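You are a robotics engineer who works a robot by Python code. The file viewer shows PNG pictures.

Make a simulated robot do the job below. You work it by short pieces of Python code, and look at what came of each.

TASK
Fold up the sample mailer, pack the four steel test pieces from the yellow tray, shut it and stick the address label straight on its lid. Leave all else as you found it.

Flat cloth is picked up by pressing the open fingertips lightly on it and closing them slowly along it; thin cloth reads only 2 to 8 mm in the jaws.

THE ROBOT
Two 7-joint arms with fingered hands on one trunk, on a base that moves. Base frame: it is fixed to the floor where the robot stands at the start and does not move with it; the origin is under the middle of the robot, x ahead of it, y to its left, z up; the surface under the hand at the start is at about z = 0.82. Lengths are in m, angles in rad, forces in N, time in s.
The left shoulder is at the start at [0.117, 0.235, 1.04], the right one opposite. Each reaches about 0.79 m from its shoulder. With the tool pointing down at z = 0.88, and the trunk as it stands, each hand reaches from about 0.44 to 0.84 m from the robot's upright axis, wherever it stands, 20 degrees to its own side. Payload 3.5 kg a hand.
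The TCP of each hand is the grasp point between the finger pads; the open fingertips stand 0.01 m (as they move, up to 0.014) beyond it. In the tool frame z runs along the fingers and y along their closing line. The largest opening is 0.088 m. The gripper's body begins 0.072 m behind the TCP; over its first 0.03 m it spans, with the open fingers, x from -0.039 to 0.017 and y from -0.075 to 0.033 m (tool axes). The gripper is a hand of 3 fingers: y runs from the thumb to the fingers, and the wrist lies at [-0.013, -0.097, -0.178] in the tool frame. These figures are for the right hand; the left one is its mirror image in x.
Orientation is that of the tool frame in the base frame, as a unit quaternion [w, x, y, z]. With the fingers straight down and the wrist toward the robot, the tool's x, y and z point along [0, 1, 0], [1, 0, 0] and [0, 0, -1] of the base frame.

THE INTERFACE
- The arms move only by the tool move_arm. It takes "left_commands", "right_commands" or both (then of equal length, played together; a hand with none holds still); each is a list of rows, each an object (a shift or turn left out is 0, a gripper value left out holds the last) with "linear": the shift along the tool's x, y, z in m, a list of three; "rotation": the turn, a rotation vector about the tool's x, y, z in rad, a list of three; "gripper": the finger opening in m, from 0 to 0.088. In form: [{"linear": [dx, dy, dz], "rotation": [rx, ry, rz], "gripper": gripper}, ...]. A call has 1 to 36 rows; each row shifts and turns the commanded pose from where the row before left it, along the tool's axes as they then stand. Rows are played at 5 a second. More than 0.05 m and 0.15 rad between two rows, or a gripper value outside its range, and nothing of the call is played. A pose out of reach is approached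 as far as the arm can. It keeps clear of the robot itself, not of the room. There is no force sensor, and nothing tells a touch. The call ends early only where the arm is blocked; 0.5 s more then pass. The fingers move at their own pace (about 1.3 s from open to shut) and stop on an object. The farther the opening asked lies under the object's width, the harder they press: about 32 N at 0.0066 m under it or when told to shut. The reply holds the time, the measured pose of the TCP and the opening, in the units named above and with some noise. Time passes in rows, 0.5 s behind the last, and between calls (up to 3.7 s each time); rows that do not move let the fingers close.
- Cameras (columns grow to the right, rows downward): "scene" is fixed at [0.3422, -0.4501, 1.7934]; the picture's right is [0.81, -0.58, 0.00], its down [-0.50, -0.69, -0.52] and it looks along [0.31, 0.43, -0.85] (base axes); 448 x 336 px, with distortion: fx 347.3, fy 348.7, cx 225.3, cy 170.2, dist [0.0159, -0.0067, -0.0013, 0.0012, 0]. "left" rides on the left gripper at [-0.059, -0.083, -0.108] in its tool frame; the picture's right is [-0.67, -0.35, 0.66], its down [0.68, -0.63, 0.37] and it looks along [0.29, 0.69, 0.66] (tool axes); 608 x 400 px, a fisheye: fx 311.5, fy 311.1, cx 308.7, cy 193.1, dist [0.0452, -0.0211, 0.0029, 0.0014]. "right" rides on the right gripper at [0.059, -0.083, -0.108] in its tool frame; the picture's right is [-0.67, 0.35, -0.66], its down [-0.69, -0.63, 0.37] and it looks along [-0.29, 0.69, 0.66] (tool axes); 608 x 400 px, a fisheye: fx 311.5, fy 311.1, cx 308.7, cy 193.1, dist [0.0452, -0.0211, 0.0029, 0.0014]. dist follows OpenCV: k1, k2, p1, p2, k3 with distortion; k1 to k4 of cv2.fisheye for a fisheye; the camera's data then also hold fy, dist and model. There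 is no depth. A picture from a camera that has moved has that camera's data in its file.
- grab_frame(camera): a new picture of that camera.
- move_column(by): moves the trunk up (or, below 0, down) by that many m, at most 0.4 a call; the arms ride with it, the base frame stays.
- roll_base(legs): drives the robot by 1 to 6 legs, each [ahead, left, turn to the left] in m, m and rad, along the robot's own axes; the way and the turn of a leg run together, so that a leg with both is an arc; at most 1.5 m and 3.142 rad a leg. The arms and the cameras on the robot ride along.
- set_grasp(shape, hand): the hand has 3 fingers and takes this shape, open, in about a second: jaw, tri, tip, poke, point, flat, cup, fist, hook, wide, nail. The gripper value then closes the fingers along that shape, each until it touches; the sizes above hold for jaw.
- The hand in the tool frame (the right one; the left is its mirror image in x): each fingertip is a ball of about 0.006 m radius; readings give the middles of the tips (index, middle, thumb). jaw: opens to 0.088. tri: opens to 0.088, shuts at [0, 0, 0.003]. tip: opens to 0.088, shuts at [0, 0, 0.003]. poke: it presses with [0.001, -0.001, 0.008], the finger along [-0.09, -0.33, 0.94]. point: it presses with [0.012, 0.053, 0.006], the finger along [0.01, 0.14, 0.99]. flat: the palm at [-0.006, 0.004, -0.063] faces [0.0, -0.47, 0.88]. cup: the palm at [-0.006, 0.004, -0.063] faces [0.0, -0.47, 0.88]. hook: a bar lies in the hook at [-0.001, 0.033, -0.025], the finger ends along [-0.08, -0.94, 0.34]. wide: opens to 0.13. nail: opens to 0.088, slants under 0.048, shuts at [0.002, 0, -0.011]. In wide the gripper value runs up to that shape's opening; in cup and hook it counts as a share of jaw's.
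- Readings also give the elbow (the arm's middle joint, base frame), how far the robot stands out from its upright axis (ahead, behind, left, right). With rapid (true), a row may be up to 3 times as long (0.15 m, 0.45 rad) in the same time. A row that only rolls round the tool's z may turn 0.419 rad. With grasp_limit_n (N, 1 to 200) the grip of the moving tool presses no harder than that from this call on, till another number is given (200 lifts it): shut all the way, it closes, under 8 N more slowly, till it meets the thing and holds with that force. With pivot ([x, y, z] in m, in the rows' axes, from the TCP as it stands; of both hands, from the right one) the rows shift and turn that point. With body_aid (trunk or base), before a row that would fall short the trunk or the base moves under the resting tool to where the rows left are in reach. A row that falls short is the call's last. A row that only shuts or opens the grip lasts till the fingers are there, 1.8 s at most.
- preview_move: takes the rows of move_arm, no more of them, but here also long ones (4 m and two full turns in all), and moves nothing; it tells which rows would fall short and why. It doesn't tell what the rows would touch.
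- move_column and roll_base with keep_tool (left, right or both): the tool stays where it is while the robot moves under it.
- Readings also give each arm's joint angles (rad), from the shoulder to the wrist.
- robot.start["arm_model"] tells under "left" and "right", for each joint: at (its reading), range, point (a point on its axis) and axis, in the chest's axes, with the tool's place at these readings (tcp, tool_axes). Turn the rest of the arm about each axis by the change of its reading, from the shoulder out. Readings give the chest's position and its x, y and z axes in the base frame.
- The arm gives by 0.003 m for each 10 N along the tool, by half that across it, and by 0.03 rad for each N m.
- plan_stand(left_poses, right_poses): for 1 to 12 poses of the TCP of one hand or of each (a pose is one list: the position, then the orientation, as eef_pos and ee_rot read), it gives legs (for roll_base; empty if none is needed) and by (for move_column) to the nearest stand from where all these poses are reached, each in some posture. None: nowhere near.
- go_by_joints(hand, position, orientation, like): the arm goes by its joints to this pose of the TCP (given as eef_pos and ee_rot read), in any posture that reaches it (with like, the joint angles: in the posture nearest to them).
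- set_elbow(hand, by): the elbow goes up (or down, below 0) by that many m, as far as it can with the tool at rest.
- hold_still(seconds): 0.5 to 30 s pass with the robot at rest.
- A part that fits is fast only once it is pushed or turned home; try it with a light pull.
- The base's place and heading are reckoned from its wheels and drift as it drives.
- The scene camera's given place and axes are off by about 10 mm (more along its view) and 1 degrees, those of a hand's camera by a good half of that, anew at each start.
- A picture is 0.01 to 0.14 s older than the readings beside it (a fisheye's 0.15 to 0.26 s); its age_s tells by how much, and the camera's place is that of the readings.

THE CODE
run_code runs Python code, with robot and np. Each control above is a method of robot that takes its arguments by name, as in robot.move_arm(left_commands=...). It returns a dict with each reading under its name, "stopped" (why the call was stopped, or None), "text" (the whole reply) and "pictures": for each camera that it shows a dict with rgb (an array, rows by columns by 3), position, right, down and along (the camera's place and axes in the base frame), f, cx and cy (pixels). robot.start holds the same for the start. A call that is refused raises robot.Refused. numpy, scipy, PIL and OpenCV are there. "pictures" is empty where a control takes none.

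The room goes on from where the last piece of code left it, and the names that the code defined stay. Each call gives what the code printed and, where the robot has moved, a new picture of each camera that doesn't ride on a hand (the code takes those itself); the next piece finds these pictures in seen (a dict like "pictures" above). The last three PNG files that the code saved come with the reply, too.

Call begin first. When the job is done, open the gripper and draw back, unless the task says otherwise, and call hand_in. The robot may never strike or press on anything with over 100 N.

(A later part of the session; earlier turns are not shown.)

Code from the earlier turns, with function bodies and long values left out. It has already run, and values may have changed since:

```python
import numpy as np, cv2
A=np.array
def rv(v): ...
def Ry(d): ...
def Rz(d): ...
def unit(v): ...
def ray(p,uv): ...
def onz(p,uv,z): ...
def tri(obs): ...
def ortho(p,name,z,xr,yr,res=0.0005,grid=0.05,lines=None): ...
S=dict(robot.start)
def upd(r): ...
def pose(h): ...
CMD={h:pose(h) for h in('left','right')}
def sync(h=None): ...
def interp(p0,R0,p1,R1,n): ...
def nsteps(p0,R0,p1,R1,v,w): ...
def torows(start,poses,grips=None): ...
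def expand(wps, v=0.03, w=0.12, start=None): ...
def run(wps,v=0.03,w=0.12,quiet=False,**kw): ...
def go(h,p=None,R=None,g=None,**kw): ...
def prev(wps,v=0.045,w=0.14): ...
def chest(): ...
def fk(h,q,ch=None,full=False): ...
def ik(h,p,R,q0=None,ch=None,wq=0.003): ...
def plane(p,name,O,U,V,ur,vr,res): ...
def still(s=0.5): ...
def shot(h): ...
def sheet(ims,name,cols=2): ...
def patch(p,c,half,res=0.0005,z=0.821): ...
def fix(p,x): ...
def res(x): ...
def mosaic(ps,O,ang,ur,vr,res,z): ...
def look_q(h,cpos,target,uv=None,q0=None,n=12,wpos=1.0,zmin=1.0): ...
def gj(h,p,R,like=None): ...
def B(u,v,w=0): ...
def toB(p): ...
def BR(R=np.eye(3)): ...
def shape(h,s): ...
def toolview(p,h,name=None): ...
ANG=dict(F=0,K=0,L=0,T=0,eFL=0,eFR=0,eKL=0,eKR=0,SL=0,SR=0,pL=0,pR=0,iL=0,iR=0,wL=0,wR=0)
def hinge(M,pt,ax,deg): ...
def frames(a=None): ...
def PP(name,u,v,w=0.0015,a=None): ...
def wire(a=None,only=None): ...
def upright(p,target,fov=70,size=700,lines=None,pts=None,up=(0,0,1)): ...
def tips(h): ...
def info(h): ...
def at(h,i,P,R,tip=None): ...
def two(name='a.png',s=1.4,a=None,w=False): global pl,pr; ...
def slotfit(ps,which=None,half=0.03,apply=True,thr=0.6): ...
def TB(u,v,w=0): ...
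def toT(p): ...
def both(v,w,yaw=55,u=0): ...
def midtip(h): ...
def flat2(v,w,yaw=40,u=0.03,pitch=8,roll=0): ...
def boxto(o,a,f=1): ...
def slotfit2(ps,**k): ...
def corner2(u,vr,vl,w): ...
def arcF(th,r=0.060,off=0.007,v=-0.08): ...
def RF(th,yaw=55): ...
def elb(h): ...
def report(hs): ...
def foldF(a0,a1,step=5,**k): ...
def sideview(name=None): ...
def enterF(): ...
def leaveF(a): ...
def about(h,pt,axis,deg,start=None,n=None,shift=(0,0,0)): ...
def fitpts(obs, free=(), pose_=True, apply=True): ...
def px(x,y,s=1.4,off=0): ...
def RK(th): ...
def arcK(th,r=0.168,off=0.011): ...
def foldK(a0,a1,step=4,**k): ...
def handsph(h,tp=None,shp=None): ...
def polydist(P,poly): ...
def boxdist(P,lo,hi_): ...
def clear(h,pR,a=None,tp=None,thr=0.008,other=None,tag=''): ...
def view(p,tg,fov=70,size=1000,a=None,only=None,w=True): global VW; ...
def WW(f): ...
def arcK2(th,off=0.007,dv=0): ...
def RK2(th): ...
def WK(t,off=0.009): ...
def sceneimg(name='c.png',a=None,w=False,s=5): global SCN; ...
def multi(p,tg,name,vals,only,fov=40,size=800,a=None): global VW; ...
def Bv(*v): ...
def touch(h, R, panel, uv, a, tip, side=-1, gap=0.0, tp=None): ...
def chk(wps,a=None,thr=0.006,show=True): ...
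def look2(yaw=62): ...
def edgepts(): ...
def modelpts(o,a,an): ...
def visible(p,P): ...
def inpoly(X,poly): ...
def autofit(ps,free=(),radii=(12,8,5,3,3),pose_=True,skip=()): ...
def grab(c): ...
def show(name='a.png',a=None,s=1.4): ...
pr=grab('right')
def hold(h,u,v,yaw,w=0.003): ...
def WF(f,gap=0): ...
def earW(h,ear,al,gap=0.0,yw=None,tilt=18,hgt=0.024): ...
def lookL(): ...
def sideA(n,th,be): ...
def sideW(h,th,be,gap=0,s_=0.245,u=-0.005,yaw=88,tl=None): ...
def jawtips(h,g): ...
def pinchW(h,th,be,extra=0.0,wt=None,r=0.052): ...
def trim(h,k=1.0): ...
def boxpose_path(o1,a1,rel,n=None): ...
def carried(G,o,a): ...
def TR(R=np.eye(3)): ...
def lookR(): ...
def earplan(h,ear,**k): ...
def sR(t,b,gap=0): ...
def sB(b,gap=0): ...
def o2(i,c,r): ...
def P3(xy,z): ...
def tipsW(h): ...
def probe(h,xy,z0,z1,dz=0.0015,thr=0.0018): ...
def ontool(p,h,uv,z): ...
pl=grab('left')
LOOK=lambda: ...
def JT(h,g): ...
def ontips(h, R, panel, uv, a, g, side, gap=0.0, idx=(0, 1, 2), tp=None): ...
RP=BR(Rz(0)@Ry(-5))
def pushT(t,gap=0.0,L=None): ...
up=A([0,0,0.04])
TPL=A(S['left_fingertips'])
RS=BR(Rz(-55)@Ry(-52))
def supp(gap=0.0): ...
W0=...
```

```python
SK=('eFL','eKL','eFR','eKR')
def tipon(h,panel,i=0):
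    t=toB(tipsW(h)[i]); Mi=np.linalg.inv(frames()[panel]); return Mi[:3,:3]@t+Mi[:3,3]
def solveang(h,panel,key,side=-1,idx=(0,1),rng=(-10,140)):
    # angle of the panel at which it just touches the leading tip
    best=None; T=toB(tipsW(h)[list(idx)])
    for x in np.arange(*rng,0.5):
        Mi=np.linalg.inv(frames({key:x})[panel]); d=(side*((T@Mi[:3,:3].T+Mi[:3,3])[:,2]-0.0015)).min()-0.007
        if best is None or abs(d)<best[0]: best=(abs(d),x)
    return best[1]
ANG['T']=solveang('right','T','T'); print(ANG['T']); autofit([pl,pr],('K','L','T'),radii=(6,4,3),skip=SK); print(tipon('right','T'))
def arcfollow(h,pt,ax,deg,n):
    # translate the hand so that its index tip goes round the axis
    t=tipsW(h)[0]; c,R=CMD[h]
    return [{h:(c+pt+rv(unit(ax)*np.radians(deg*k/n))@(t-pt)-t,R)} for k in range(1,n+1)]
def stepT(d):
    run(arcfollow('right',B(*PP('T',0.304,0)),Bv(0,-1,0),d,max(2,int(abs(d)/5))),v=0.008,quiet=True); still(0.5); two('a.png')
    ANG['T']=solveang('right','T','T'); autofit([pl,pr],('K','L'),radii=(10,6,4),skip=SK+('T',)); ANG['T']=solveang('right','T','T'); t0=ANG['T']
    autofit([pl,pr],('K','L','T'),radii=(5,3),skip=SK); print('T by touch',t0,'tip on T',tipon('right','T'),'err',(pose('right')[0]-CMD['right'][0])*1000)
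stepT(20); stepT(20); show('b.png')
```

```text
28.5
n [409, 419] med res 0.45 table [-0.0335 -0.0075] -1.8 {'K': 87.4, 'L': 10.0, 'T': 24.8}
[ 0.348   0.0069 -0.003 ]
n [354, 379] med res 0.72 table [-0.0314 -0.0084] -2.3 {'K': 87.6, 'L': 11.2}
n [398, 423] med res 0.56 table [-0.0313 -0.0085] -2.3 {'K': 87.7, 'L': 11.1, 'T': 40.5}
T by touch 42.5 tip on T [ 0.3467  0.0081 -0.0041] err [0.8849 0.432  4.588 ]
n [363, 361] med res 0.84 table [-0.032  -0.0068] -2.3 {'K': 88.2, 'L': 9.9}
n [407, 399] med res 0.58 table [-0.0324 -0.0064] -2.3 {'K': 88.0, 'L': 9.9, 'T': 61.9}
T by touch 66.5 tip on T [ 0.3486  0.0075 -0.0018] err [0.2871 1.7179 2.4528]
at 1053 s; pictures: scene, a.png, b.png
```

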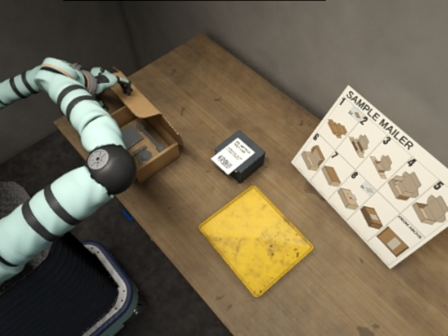

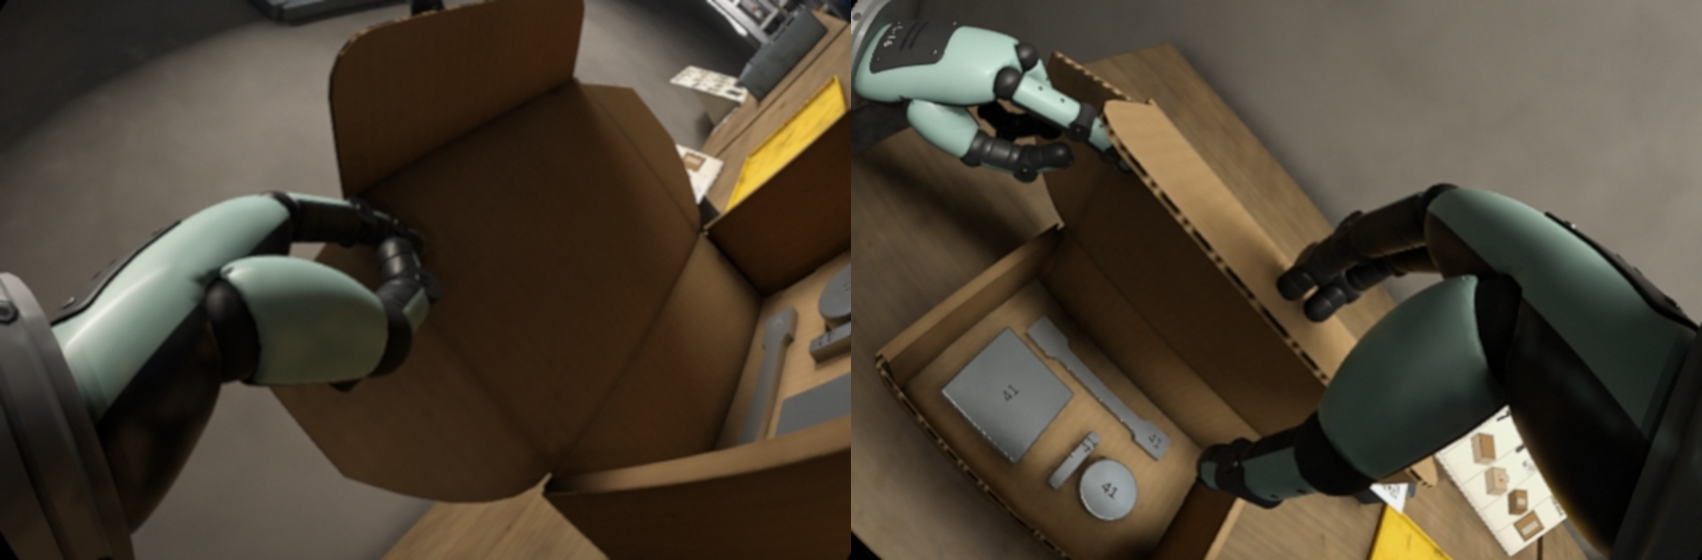

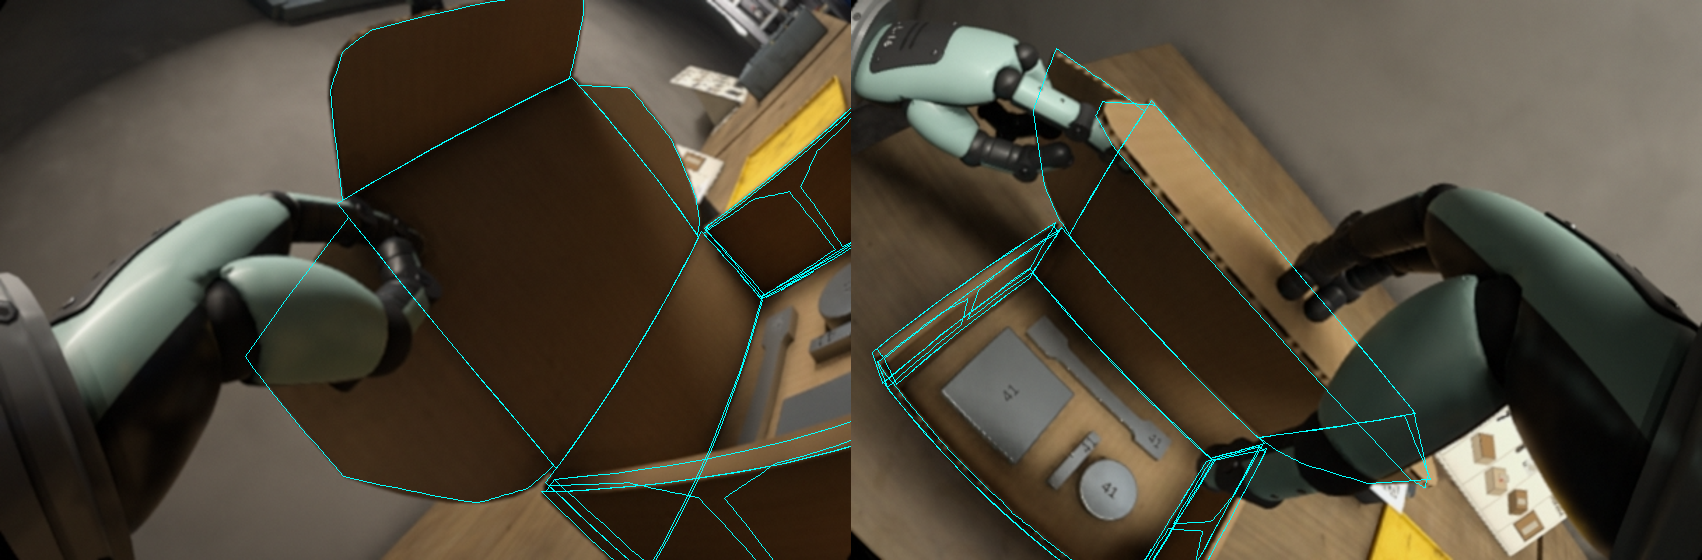

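```python
stepT(18)
clear('left',pose('left'),{'T':100},TPL,thr=0.012)
stepT(96-ANG['T']); show('b.png'); Tmax=ANG['T']
```

```text
n [353, 360] med res 0.69 table [-0.0331 -0.0076] -2.2 {'K': 87.1, 'L': 10.7}
n [413, 404] med res 0.52 table [-0.0334 -0.0074] -2.2 {'K': 86.9, 'L': 10.9, 'T': 82.0}
T by touch 85.0 tip on T [ 0.3488  0.0081 -0.0035] err [-0.2243  1.1334  2.5419]
 {'idx-L': 8, 'idxtip-L': 1, 'idx-T': 6, 'idx-wL': 8, 'idxtip-wL': 5}
n [353, 345] med res 0.72 table [-0.0329 -0.0081] -2.1 {'K': 87.5, 'L': 10.3}
n [409, 387] med res 0.57 table [-0.0331 -0.0081] -2.0 {'K': 87.7, 'L': 9.8, 'T': 96.9}
T by touch 100.0 tip on T [ 0.3482  0.009  -0.0041] err [0.3887 1.5258 2.9584]
at 1057 s; pictures: scene, a.png, b.png
```

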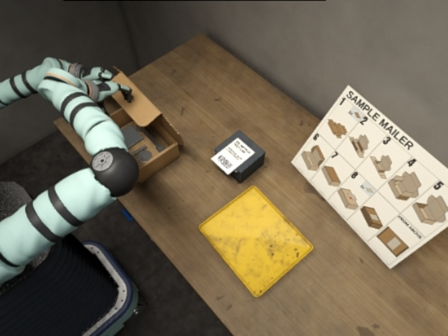

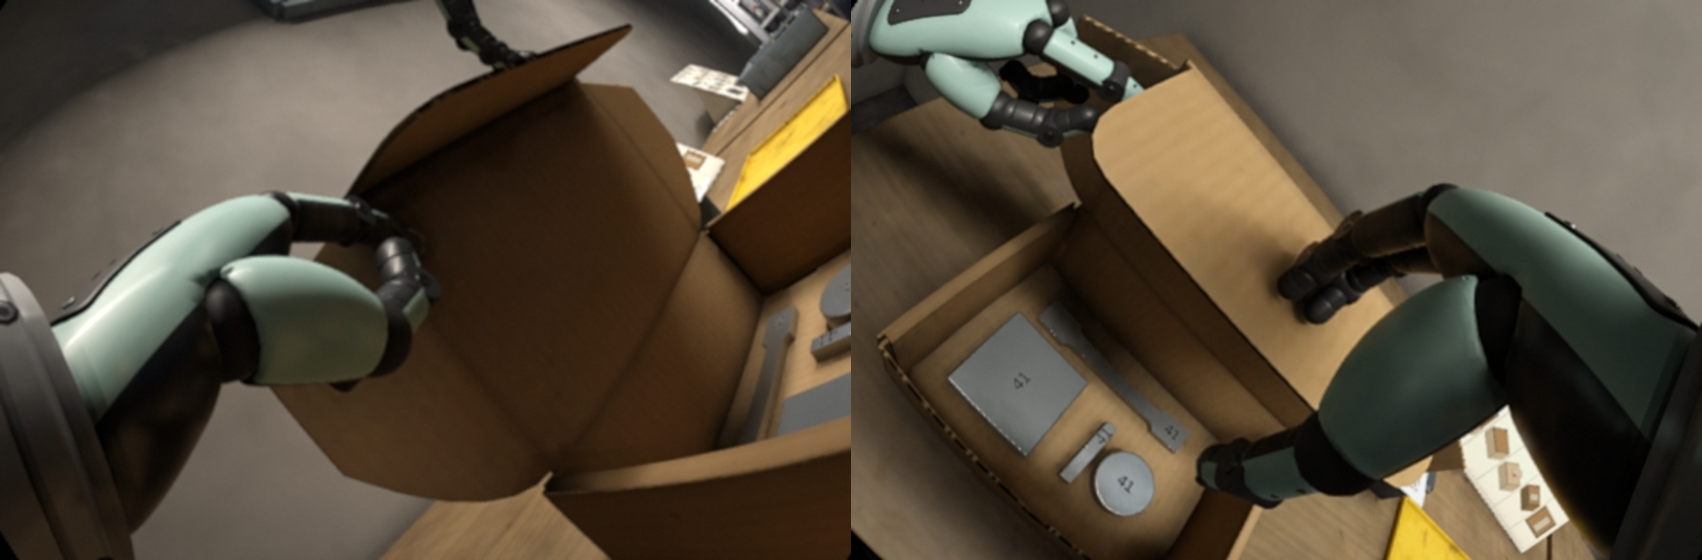

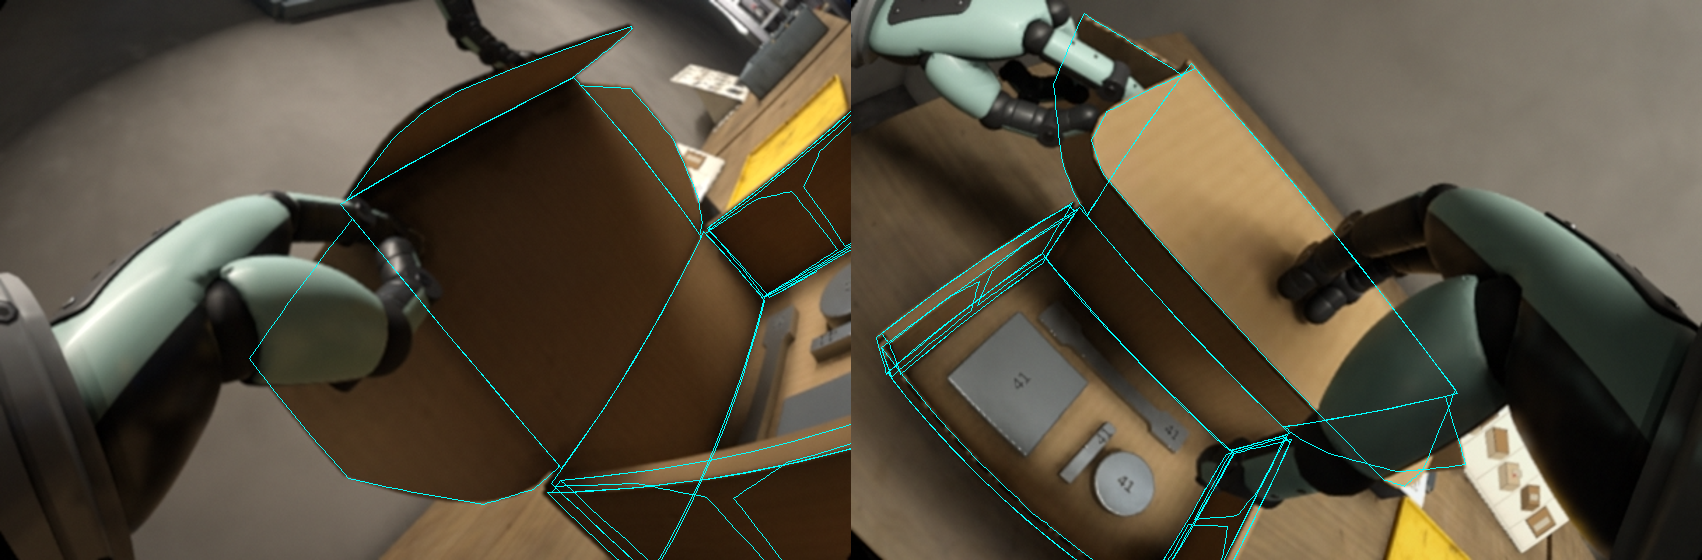

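```python
c=CMD['right'][0]
run([{'right':(c+Bv(0.006,0,0.025),None)},{'right':(c+Bv(0.006,0,0.065),None)}],v=0.01)
run([{'left':(CMD['left'][0]+Bv(-0.035,0.04,0.0),None)}],v=0.015)
run([{'right':(B(-0.08,-0.12,0.3),BR(Rz(40))),'left':(B(-0.06,0.19,0.19),BR(Rz(-55)@Ry(-10)))}]); run(LOOK())
shape('left','jaw'); still(0.5); two('a.png')
ANG.update(L=0,T=72); autofit([pl,pr],('F','K','L','T','wL','wR'),radii=(16,12,8,5,3),skip=SK); show('b.png')
```

```text
right B [-13.4   0.2 284.9] err [-0.5  1.8  2.5] rerr [ 0.1 -0.  -0.1] g 0.0606 elb z 1.27 clear 0.45 [ 1.9  0.7 -1.3  1.8  1.7 -1.8  2. ] 
left B [  9.8 168.9 147.6] err [-1.8  0.9  0.6] rerr [0.1 0.1 0.1] g 0.0 elb z 0.96 clear 0.28 [ 0.4  0.8 -0.2  1.8  2.1 -0.6 -0.9] 
left B [-60.7 189.7 190.2] err [-0.7 -0.3  0.2] rerr [ 0.1  0.  -0.1] g 0.0 elb z 1.14 clear 0.41 [ 0.9  1.4 -0.6  2.   2.  -1.   0. ] 
right B [ -80.  -119.5  300.3] err [0.  0.5 0.3] rerr [ 0.  -0.3  0.2] g 0.0606 elb z 1.24 clear 0.42 [ 1.6  1.2 -1.   2.1  1.9 -1.5  1.2] 
left B [-80.8 171.4 201.3] err [-0.8  1.4  1.3] rerr [ 0.2 -0.2  0. ] g 0.0 elb z 1.16 clear 0.41 [ 1.1  1.4 -0.7  2.1  2.  -1.2  0.3] 
right B [ -80.4 -169.3  200.7] err [-0.4  0.7  0.7] rerr [ 0.1 -0.3 -0.2] g 0.0606 elb z 1.17 clear 0.37 [ 1.2  1.3 -0.9  2.2  1.8 -1.2  0.6] 
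left jaw [[-0.0053, 0.0482, 0.004], [0.009, 0.0434, 0.004], [-0.001, -0.046, 0.0033]] 0.0786
n [565, 532] med res 0.46 table [-0.0326 -0.0072] -1.8 {'F': 88.3, 'K': 88.3, 'L': -0.5, 'T': 74.0, 'wL': -1.5, 'wR': -1.7}
at 1067 s; pictures: scene, a.png, b.png
```

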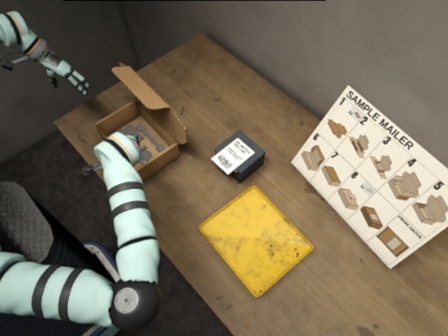

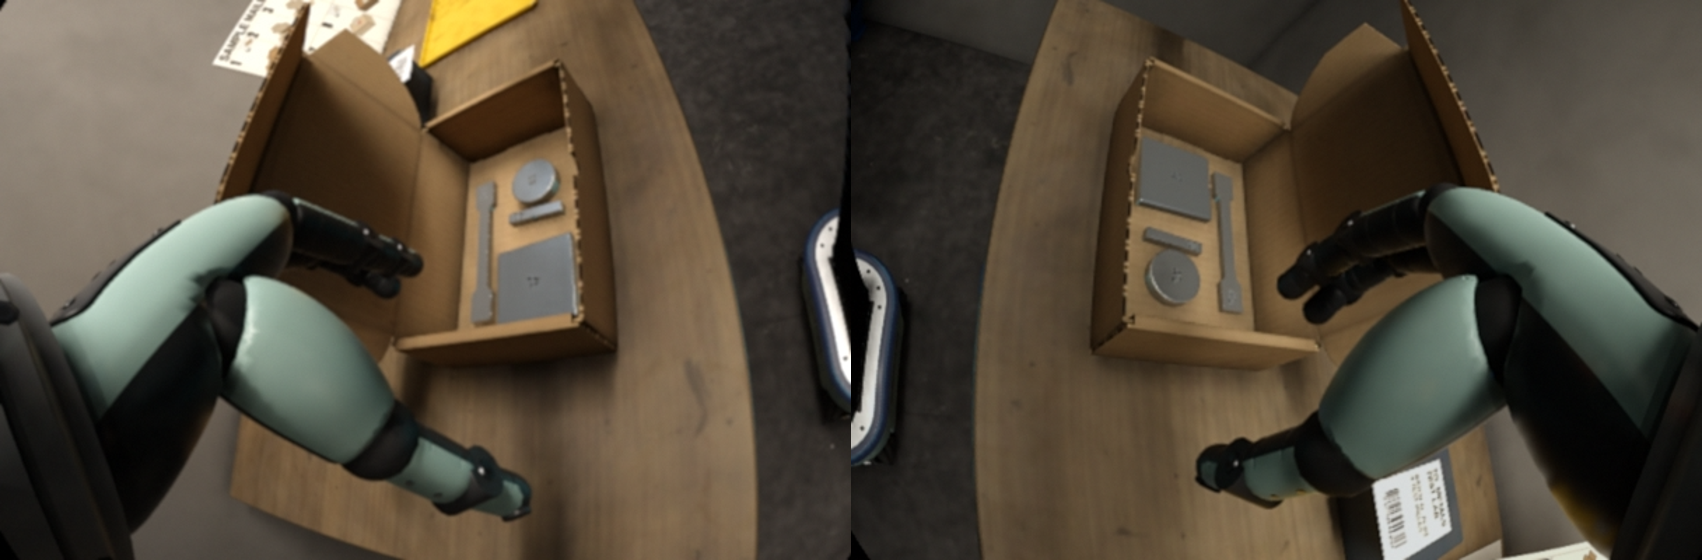

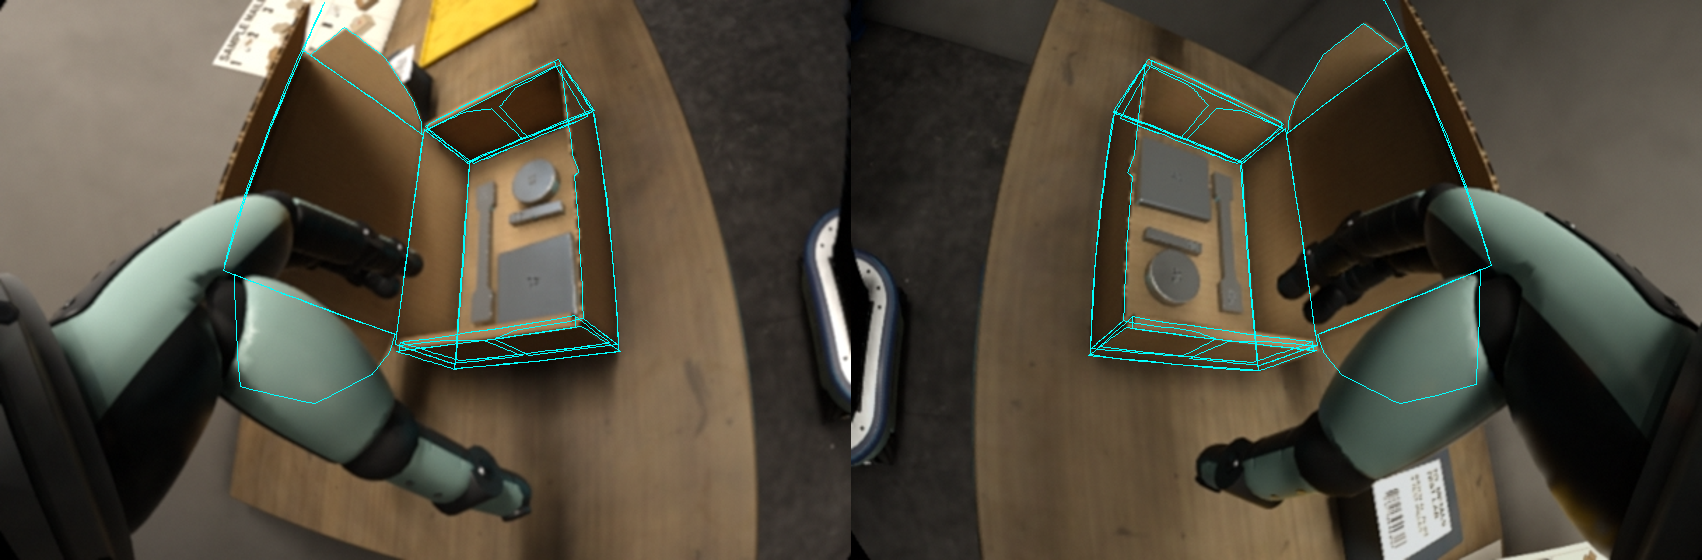

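```python
ANG['T']=58; autofit([pl,pr],('F','K','L','T','wL','wR'),radii=(8,5,3),skip=SK); show('b.png')
def RW(h,yaw=90,tl=45): return BR(Rz(-yaw if h=='left' else yaw)@Ry(-tl))
def wingW(h,al,L=None,uv=(0.222,0.052),gap=0.0,R=None):
    n='wL' if h=='left' else 'wR'; s=1 if h=='left' else -1; a={n:al}
    if L is not None: a['L']=L
    R=RW(h) if R is None else R
    return (ontips(h,R,n,(uv[0],s*(0.106+uv[1])),a,0,-1,gap),R)
for yaw,tl in((90,45),(100,45),(95,35),(85,50)):
  print(yaw,tl)
  for h in('left','right'):
    n='wL' if h=='left' else 'wR'
    for al in(0,45,95):
        s=wingW(h,al,R=RW(h,yaw,tl)); clear(h,s,{n:al},JT(h,0),tag='  %s %d'%(h,al),thr=0.005)
        if al==0: q,e=ik(h,*s); print('    ik',np.round(q,2),round(e,4),toT(fk(h,q,full=True)[2][3]))
```

```text
n [565, 538] med res 0.47 table [-0.0326 -0.0073] -1.8 {'F': 88.3, 'K': 88.3, 'L': -0.5, 'T': 61.8, 'wL': -1.4, 'wR': -1.7}
90 45
  left 0 {'idx-wL': -5, 'idxtip-wL': -1, 'thbtip-wL': 4}
    ik [ 1.28  0.51 -0.22  0.2   2.68 -2.08 -1.06] 0.0202 [-0.2125  0.2748  0.2783]
  left 45 {'idx-wL': 0, 'idxtip-wL': 0}
  left 95 {'idx-wL': 3, 'idxtip-wL': 1, 'mid-wL': -1, 'midtip-wL': -1}
  right 0 {'idx-wR': -5, 'idxtip-wR': -1, 'thbtip-wR': 4}
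    ik [ 1.23  0.45 -0.2   0.35  2.61 -1.95 -1.04] 0.0014 [-0.2185 -0.3295  0.2559]
  right 45 {'idx-wR': 0, 'idxtip-wR': 0}
  right 95 {'idx-wR': 3, 'idxtip-wR': 1, 'mid-wR': -1, 'midtip-wR': -1}
100 45
  left 0 {'idx-wL': -3, 'idxtip-wL': -1}
    ik [ 1.31  0.51 -0.27  0.2   2.76 -2.21 -1.02] 0.043 [-0.2101  0.2709  0.2839]
  left 45 {'idx-wL': 1, 'idxtip-wL': 0}
  left 95 {'idxtip-wL': 4, 'mid-wL': -1, 'midtip-wL': -1}
  right 0 {'idx-wR': -3, 'idxtip-wR': -1}
    ik [ 1.31  0.42 -0.08  0.2   2.55 -2.14 -1.03] 0.0232 [-0.209  -0.3155  0.2791]
  right 45 {'idx-wR': 1, 'idxtip-wR': 0}
  right 95 {'idxtip-wR': 4, 'mid-wR': -1, 'midtip-wR': -1}
95 35
  left 0 {'idx-wL': -5, 'idxtip-wL': -1}
    ik [ 1.35  0.51 -0.33  0.2   2.62 -2.11 -1.04] 0.0236 [-0.2065  0.2668  0.2962]
  left 45 {'idx-wL': -2, 'idxtip-wL': -2, 'mid-wL': 4}
  left 95 {'idx-wL': 1, 'idxtip-wL': 1, 'mid-wL': -5, 'midtip-wL': -3}
  right 0 {'idx-wR': -5, 'idxtip-wR': -1}
    ik [ 1.34  0.45 -0.29  0.24  2.54 -2.02 -1.03] 0.0047 [-0.2067 -0.3142  0.2879]
  right 45 {'idx-wR': -2, 'idxtip-wR': -2, 'mid-wR': 4}
  right 95 {'idx-wR': 1, 'idxtip-wR': 1, 'mid-wR': -5, 'midtip-wR': -3}
85 50
  left 0 {'idx-wL': -7, 'idxtip-wL': -1, 'thb-wL': 4, 'thbtip-wL': 2}
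    ik [ 1.24  0.5  -0.15  0.21  2.7  -2.04 -1.08] 0.0124 [-0.2166  0.2784  0.2668]
  left 45 {'idx-wL': 1, 'idxtip-wL': 0}
  left 95 {'idx-wL': 4, 'idxtip-wL': 0, 'mid-wL': 1, 'midtip-wL': 0}
  right 0 {'idx-wR': -7, 'idxtip-wR': -1, 'thb-wR': 4, 'thbtip-wR': 2}
    ik [ 1.07  0.47 -0.17  0.6   2.6  -1.77 -1.03] 0.0005 [-0.2399 -0.3487  0.2167]
  right 45 {'idx-wR': 1, 'idxtip-wR': 0}
  right 95 {'idx-wR': 4, 'idxtip-wR': 0, 'mid-wR': 1, 'midtip-wR': 0}
at 1067 s; pictures: b.png
```

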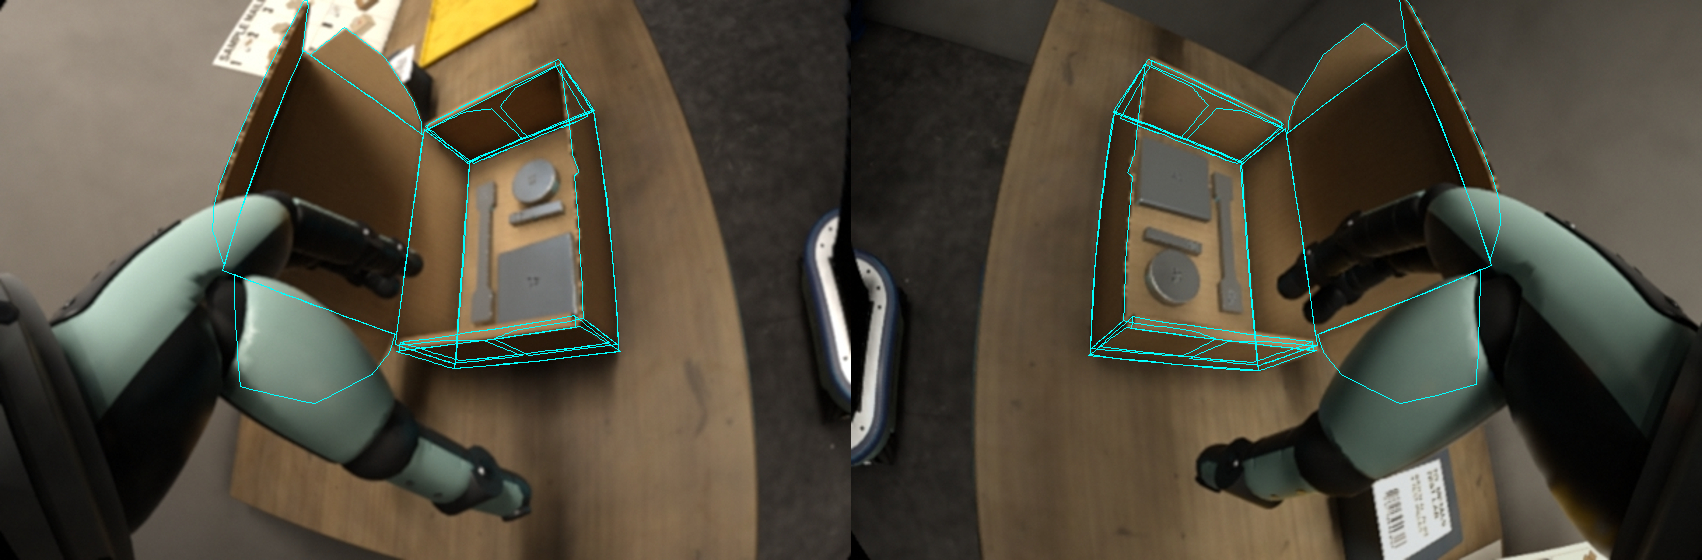

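```python
print('base front', toT(onz(pl,(808/1.4,270/1.4),0.3)), toT(onz(pl,(808/1.4,270/1.4),0.15)))
run([{'right':(B(-0.1,-0.23,0.19),BR(Rz(65)@Ry(-20)),0.0),'left':(B(-0.1,0.23,0.19),BR(Rz(-65)@Ry(-20)),0.0)}],grasp_limit_n=10)
r=upd(robot.roll_base(legs=[[0.055,0.02,0.0]])); sync(); print(r['stopped'],toT([*S['robot x, y, heading'][:2],0.8225]),S['robot x, y, heading'])
r=upd(robot.move_column(by=-0.03)); sync(); print(S['chest position'])
def RW(h,yaw=88,tl=52): return BR(Rz(-yaw if h=='left' else yaw)@Ry(-tl))
def WG(al,L=None,gap=0.0,uv=(0.222,0.055),out=0.0,R=None):
    d={}
    for h,s in(('left',1),('right',-1)):
        p,R_=wingW(h,al,L,uv,gap,None if R is None else R(h)); d[h]=(p+Bv(0,s*out,0),R_)
    return d
W1=[WG(0,gap=-0.06,out=0.07),WG(0,gap=0.018,out=0.06),WG(0,gap=0.018)]
chk(W1); r=prev(W1+[WG(a) for a in(20,45,70,92)])
```

```text
base front [-0.3327 -0.1015 -0.5225] [-0.3559 -0.1551 -0.6725]
left B [-101.6  228.8  189.8] err [-1.6 -1.2 -0.2] rerr [-0.1 -0.2  0.1] g 0.0605 elb z 1.14 clear 0.45 [ 0.4  1.5 -0.3  2.   2.5 -0.9 -0.6] 
right B [-100.2 -228.7  191.4] err [-0.2  1.3  1.4] rerr [ 0.3 -0.4 -0.3] g 0.033 elb z 1.16 clear 0.40 [ 0.6  1.5 -0.5  2.2  2.2 -0.7 -0.4] 
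None [-0.507  -0.0157  0.    ] [0.021, 0.1959, 0.122]
[0.0378, 0.2029, 1.1348]
chk {}
13 rows: every row is in reach
left fingertips at the last pose, as now bent (base frame): [[0.505, 0.354, 0.999], [0.517, 0.379, 0.97], [0.507, 0.383, 0.965]]
right fingertips at the last pose, as now bent (base frame): [[0.523, 0.154, 0.971], [0.537, 0.153, 0.971], [0.528, 0.15, 0.968]]
at 1074 s; pictures: scene
```

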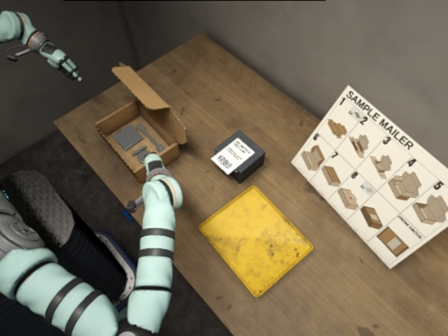

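```python
still(1.0); print(S['left_shape'],S['left_fingertips'],S['left_gripper_width'],S['right_fingertips'])
run([{'left':(None,None,0.05)}]); still(0.5); print(S['left_fingertips'])
run([{'left':(None,None,0.0)}],grasp_limit_n=15); still(1.0); print(S['left_fingertips'],S['left_gripper_width'])
two('a.png')
```

```text
jaw [[-0.0052, 0.0143, 0.0034], [0.0096, 0.0016, 0.0041], [-0.0002, -0.0024, 0.0029]] 0.0 [[0.0044, 0.0023, 0.0028], [-0.0104, 0.0009, 0.0018], [-0.0009, -0.0023, 0.002]]
left B [-46.8 252.9 159.2] err [ 1.5 -0.  -1.4] rerr [-0.1  0.1 -0. ] g 0.0496 elb z 1.07 clear 0.38 [ 0.3  1.4 -0.1  2.   2.4 -1.1 -0.5] 
[[-0.0046, 0.0305, 0.0029], [0.0097, 0.0313, 0.0041], [-0.0003, -0.0317, 0.0033]]
left B [-46.8 252.9 159.2] err [ 1.5 -0.  -1.4] rerr [-0.1  0.1 -0. ] g 0.0 elb z 1.07 clear 0.38 [ 0.3  1.4 -0.1  2.   2.4 -1.1 -0.5] 
[[-0.0063, -0.0009, 0.0022], [0.0105, -0.0001, 0.0019], [0.0012, 0.0032, 0.0005]] 0.0
at 1083 s; pictures: scene, a.png
```

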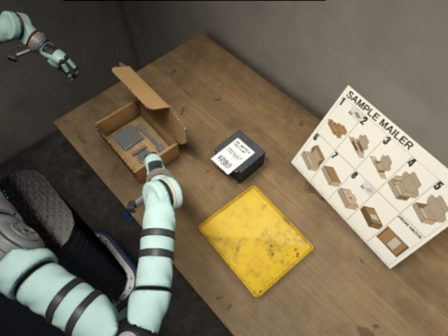

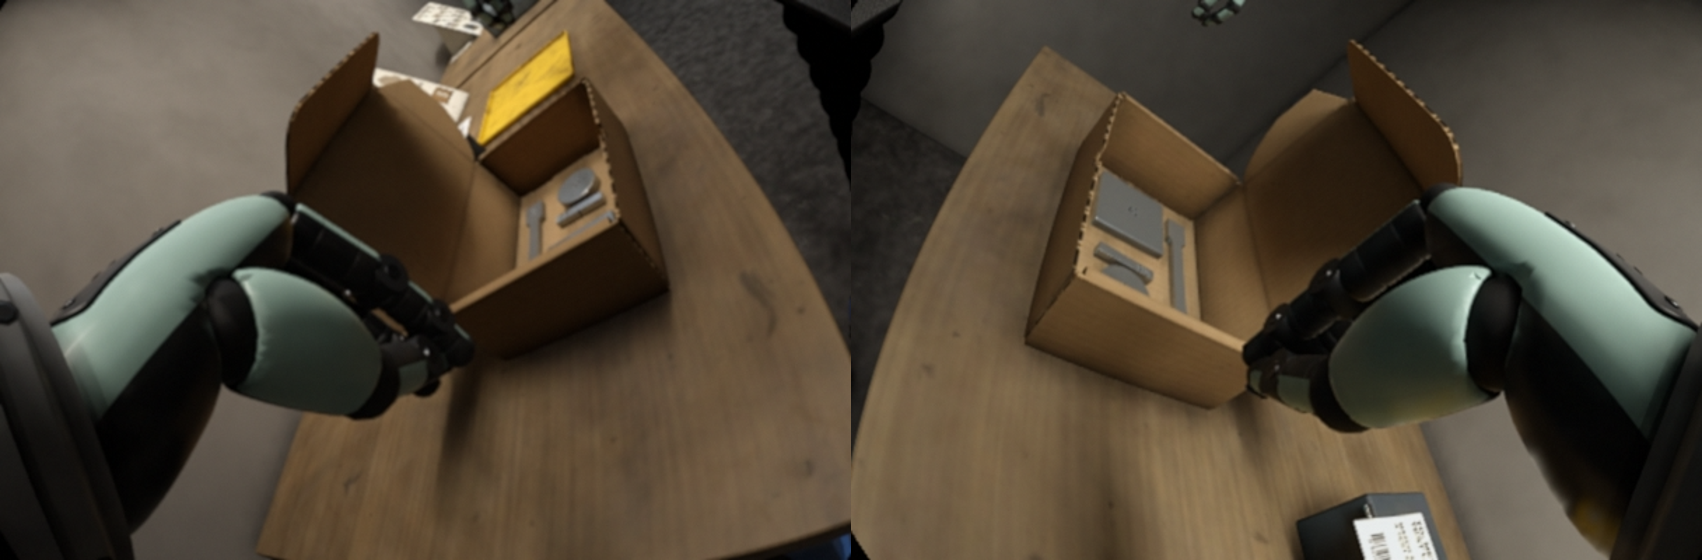

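```python
autofit([pl,pr],('K','L','T'),skip=SK)
GW=0.008
def wingW(h,al,L=None,uv=(0.222,0.052),gap=0.0,R=None):
    n='wL' if h=='left' else 'wR'; s=1 if h=='left' else -1; a={n:al}
    if L is not None: a['L']=L
    R=RW(h) if R is None else R
    return (ontips(h,R,n,(uv[0],s*(0.106+uv[1])),a,GW,-1,gap),R)
run([{'left':(None,None,GW),'right':(None,None,GW)}],quiet=True); still(0.6); print(S['left_fingertips'],S['right_fingertips'])
W1=[WG(0,gap=-0.06,out=0.07),WG(0,gap=0.018,out=0.06),WG(0,gap=0.018)]
chk(W1)
if 'every row' in prev(W1)['text']:
    run(W1[:2],v=0.02); run(W1[2:],v=0.012); still(0.5); two('a.png'); autofit([pl,pr],('K','L','T','wL','wR'),radii=(6,4,3),skip=SK); show('b.png')
```

```text
n [587, 547] med res 0.48 table [-0.033  -0.0065] -1.9 {'K': 88.6, 'L': -2.6, 'T': 66.3}
[[-0.0047, 0.0098, 0.0039], [0.0093, 0.0102, 0.0032], [-0.0002, -0.0111, 0.0021]] [[0.005, 0.0095, 0.0033], [-0.01, 0.0096, 0.0043], [-0.0007, -0.0097, 0.003]]
chk {}
9 rows: every row is in reach
left fingertips at the last pose, as now bent (base frame): [[0.587, 0.429, 0.97], [0.6, 0.432, 0.971], [0.59, 0.444, 0.955]]
right fingertips at the last pose, as now bent (base frame): [[0.614, 0.12, 0.971], [0.629, 0.122, 0.971], [0.619, 0.109, 0.956]]
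left B [117.2 226.3 141.8] err [ 2.6  1.3 -1.2] rerr [0.2 0.3 0. ] g 0.0082 elb z 1.02 clear 0.20 [ 1.1  0.6  0.1  0.5  2.7 -2.3 -0.7] 
right B [ 115.8 -222.8  143.9] err [1.3 2.2 0.9] rerr [-0.1  0.4  0. ] g 0.006 elb z 0.98 clear 0.16 [ 0.9  0.6  0.   0.9  2.7 -2.  -0.7] 
left B [117.6 165.  141.5] err [ 3.  -0.  -1.5] rerr [-0.  -0.1  0.1] g 0.0082 elb z 0.98 clear 0.16 [ 1.   0.4  0.2  0.8  2.5 -2.1 -0.7] 
right B [ 115.8 -162.5  145.1] err [1.2 2.5 2.1] rerr [-0.2  0.3 -0. ] g 0.006 elb z 0.96 clear 0.14 [ 0.9  0.5  0.1  1.   2.5 -1.9 -0.7] 
n [593, 578] med res 0.53 table [-0.0323 -0.007 ] -2.4 {'K': 87.9, 'L': -1.3, 'T': 64.5, 'wL': -0.0, 'wR': -3.6}
at 1090 s; pictures: scene, a.png, b.png
```

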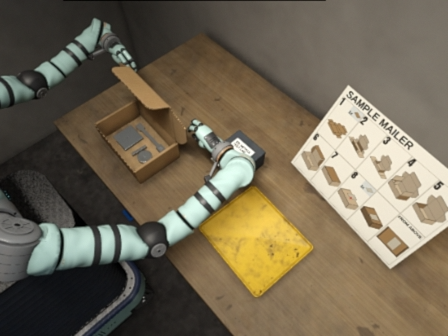

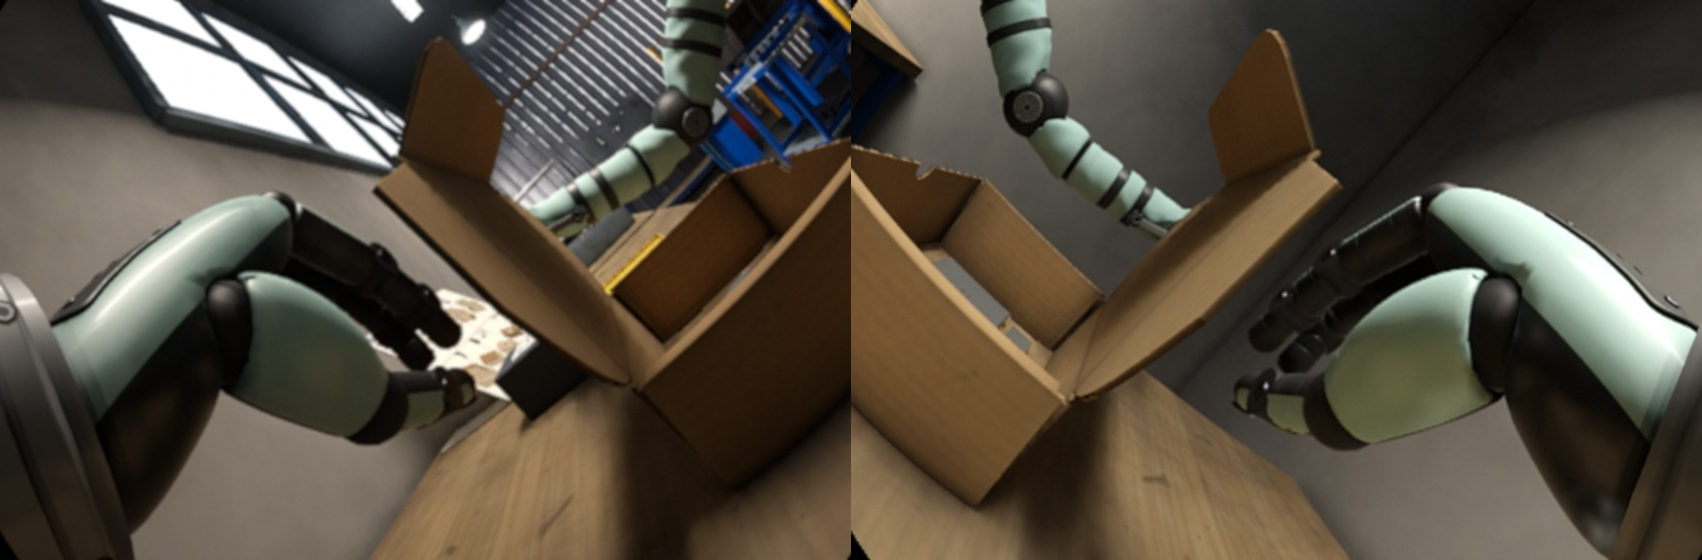

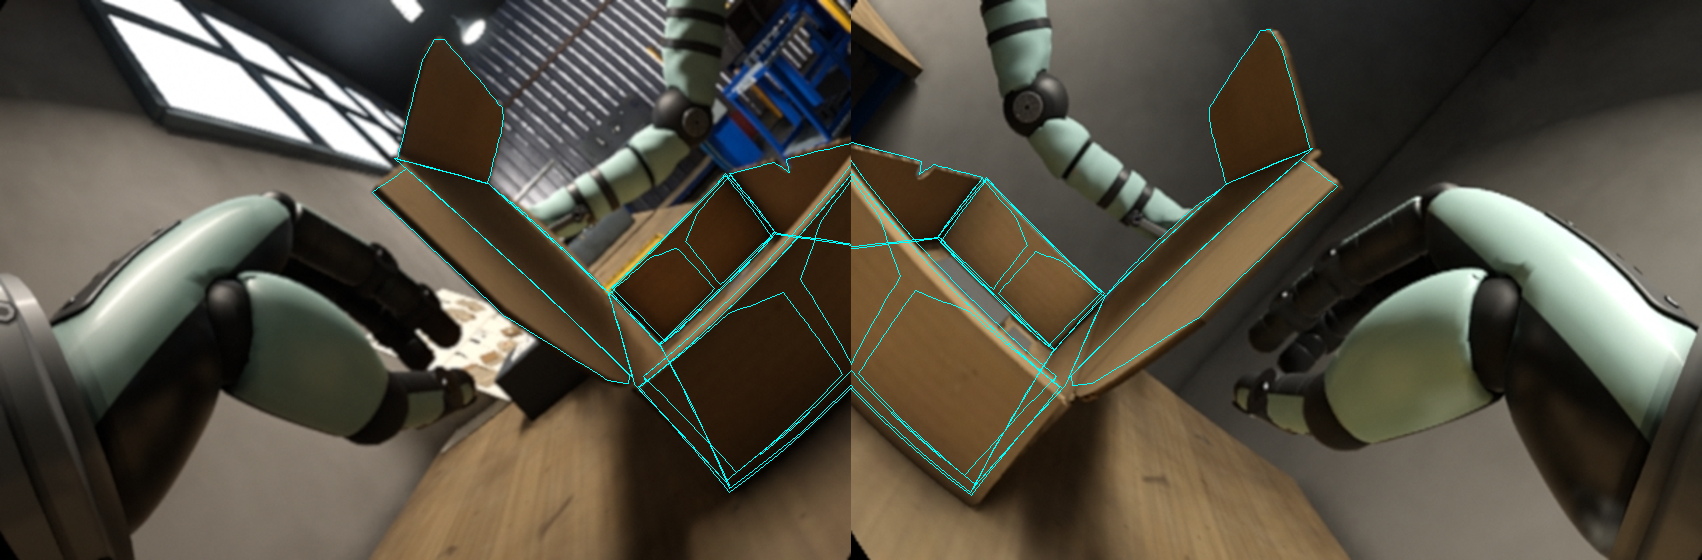

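```python
L0=2.0
run([WG(a,L=L0) for a in np.arange(-5,46,7)],v=0.008)
still(0.5); two('a.png'); ANG.update(wL=42,wR=42,L=8)
autofit([pl,pr],('K','L','T','wL','wR'),radii=(20,14,8,5,3),skip=SK); show('b.png')
```

```text
left B [ 54.1 158.  144.3] err [ 2.4 -2.1 -1.1] rerr [0.  0.  0.1] g 0.0106 elb z 0.93 clear 0.12 [ 0.8  0.4  0.2  1.3  2.6 -2.  -0.5] 
right B [  52.1 -159.8  147.1] err [0.3 0.3 1.7] rerr [-0.1  0.3 -0.1] g 0.0064 elb z 0.91 clear 0.11 [ 0.7  0.5  0.1  1.4  2.5 -1.8 -0.6] 
n [612, 617] med res 0.47 table [-0.036  -0.0087] -3.7 {'K': 89.5, 'L': 16.1, 'T': 61.1, 'wL': 19.8, 'wR': 10.3}
at 1093 s; pictures: scene, a.png, b.png
```

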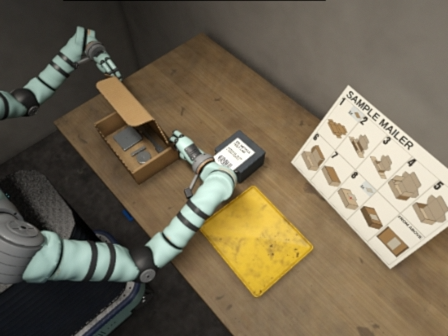

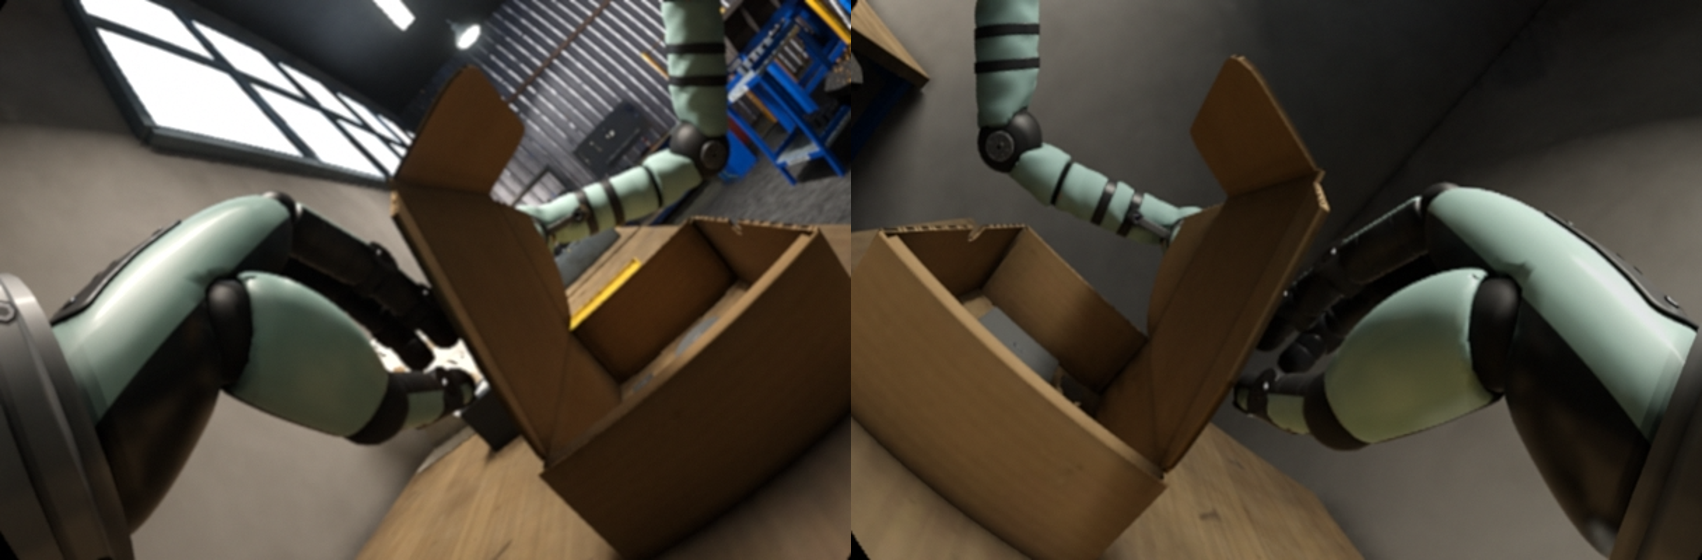

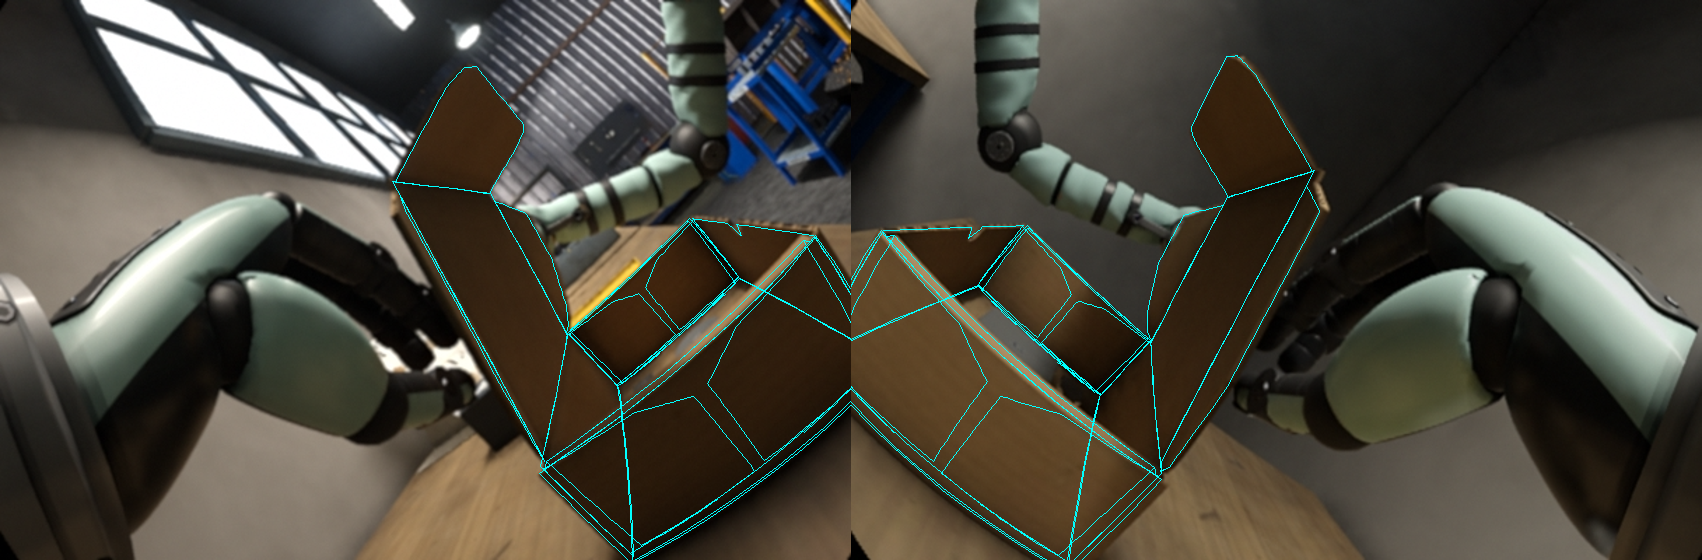

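```python
for h in('left','right'):
    r=upd(robot.set_elbow(hand=h,by=0.08)); print(h,r['stopped'],S[h+'_elbow'],(pose(h)[0]-CMD[h][0])*1000)
FR=('K','L','T','wL','wR')
def wfit(radii=(14,8,5,3)):
    still(0.5); two('a.png'); autofit([pl,pr],FR,radii=radii,skip=SK)
    for h,n in(('left','wL'),('right','wR')): print(' ',h,'tips on wing',np.round(A([tipon(h,n,i) for i in range(3)])*1000,1).tolist())
def wmove(fwd,inw,upw=0.0,v=0.005):
    f=lambda x:x if isinstance(x,tuple) else (x,x)
    return run([{h:(CMD[h][0]+Bv(-f(fwd)[i],-s*f(inw)[i],f(upw)[i]),None) for i,(h,s) in enumerate((('left',1),('right',-1)))}],v=v)
wmove(0.005,0.012); ANG.update(wL=30,wR=20); wfit(); show('b.png')
```

```text
left None [0.2308, 0.6391, 0.9701] [ 2.6927 -1.4152 -0.7903]
right None [0.3097, -0.2046, 0.9821] [1.7197 2.6605 1.3097]
left B [ 49.3 150.1 145. ] err [ 2.6 -1.1 -0.4] rerr [0.  0.  0.1] g 0.0082 elb z 0.96 clear 0.18 [ 0.8  0.7 -0.2  1.3  2.8 -1.6 -0.9] 
right B [  55.2 -144.1  145.6] err [1.5 0.9 0.2] rerr [-0.1  0.3 -0.1] g 0.0074 elb z 0.97 clear 0.17 [ 0.7  0.8 -0.4  1.5  2.8 -1.3 -1. ] 
n [607, 608] med res 0.47 table [-0.0372 -0.0086] -4.4 {'K': 90.5, 'L': 19.1, 'T': 63.6, 'wL': 21.0, 'wR': 7.5}
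  left tips on wing [[233.9, 141.2, -6.0], [229.0, 137.1, -18.6], [217.4, 155.0, -9.1]]
  right tips on wing [[230.7, -133.7, -4.8], [225.1, -131.7, -18.8], [214.8, -146.3, -6.9]]
at 1098 s; pictures: scene, a.png, b.png
```

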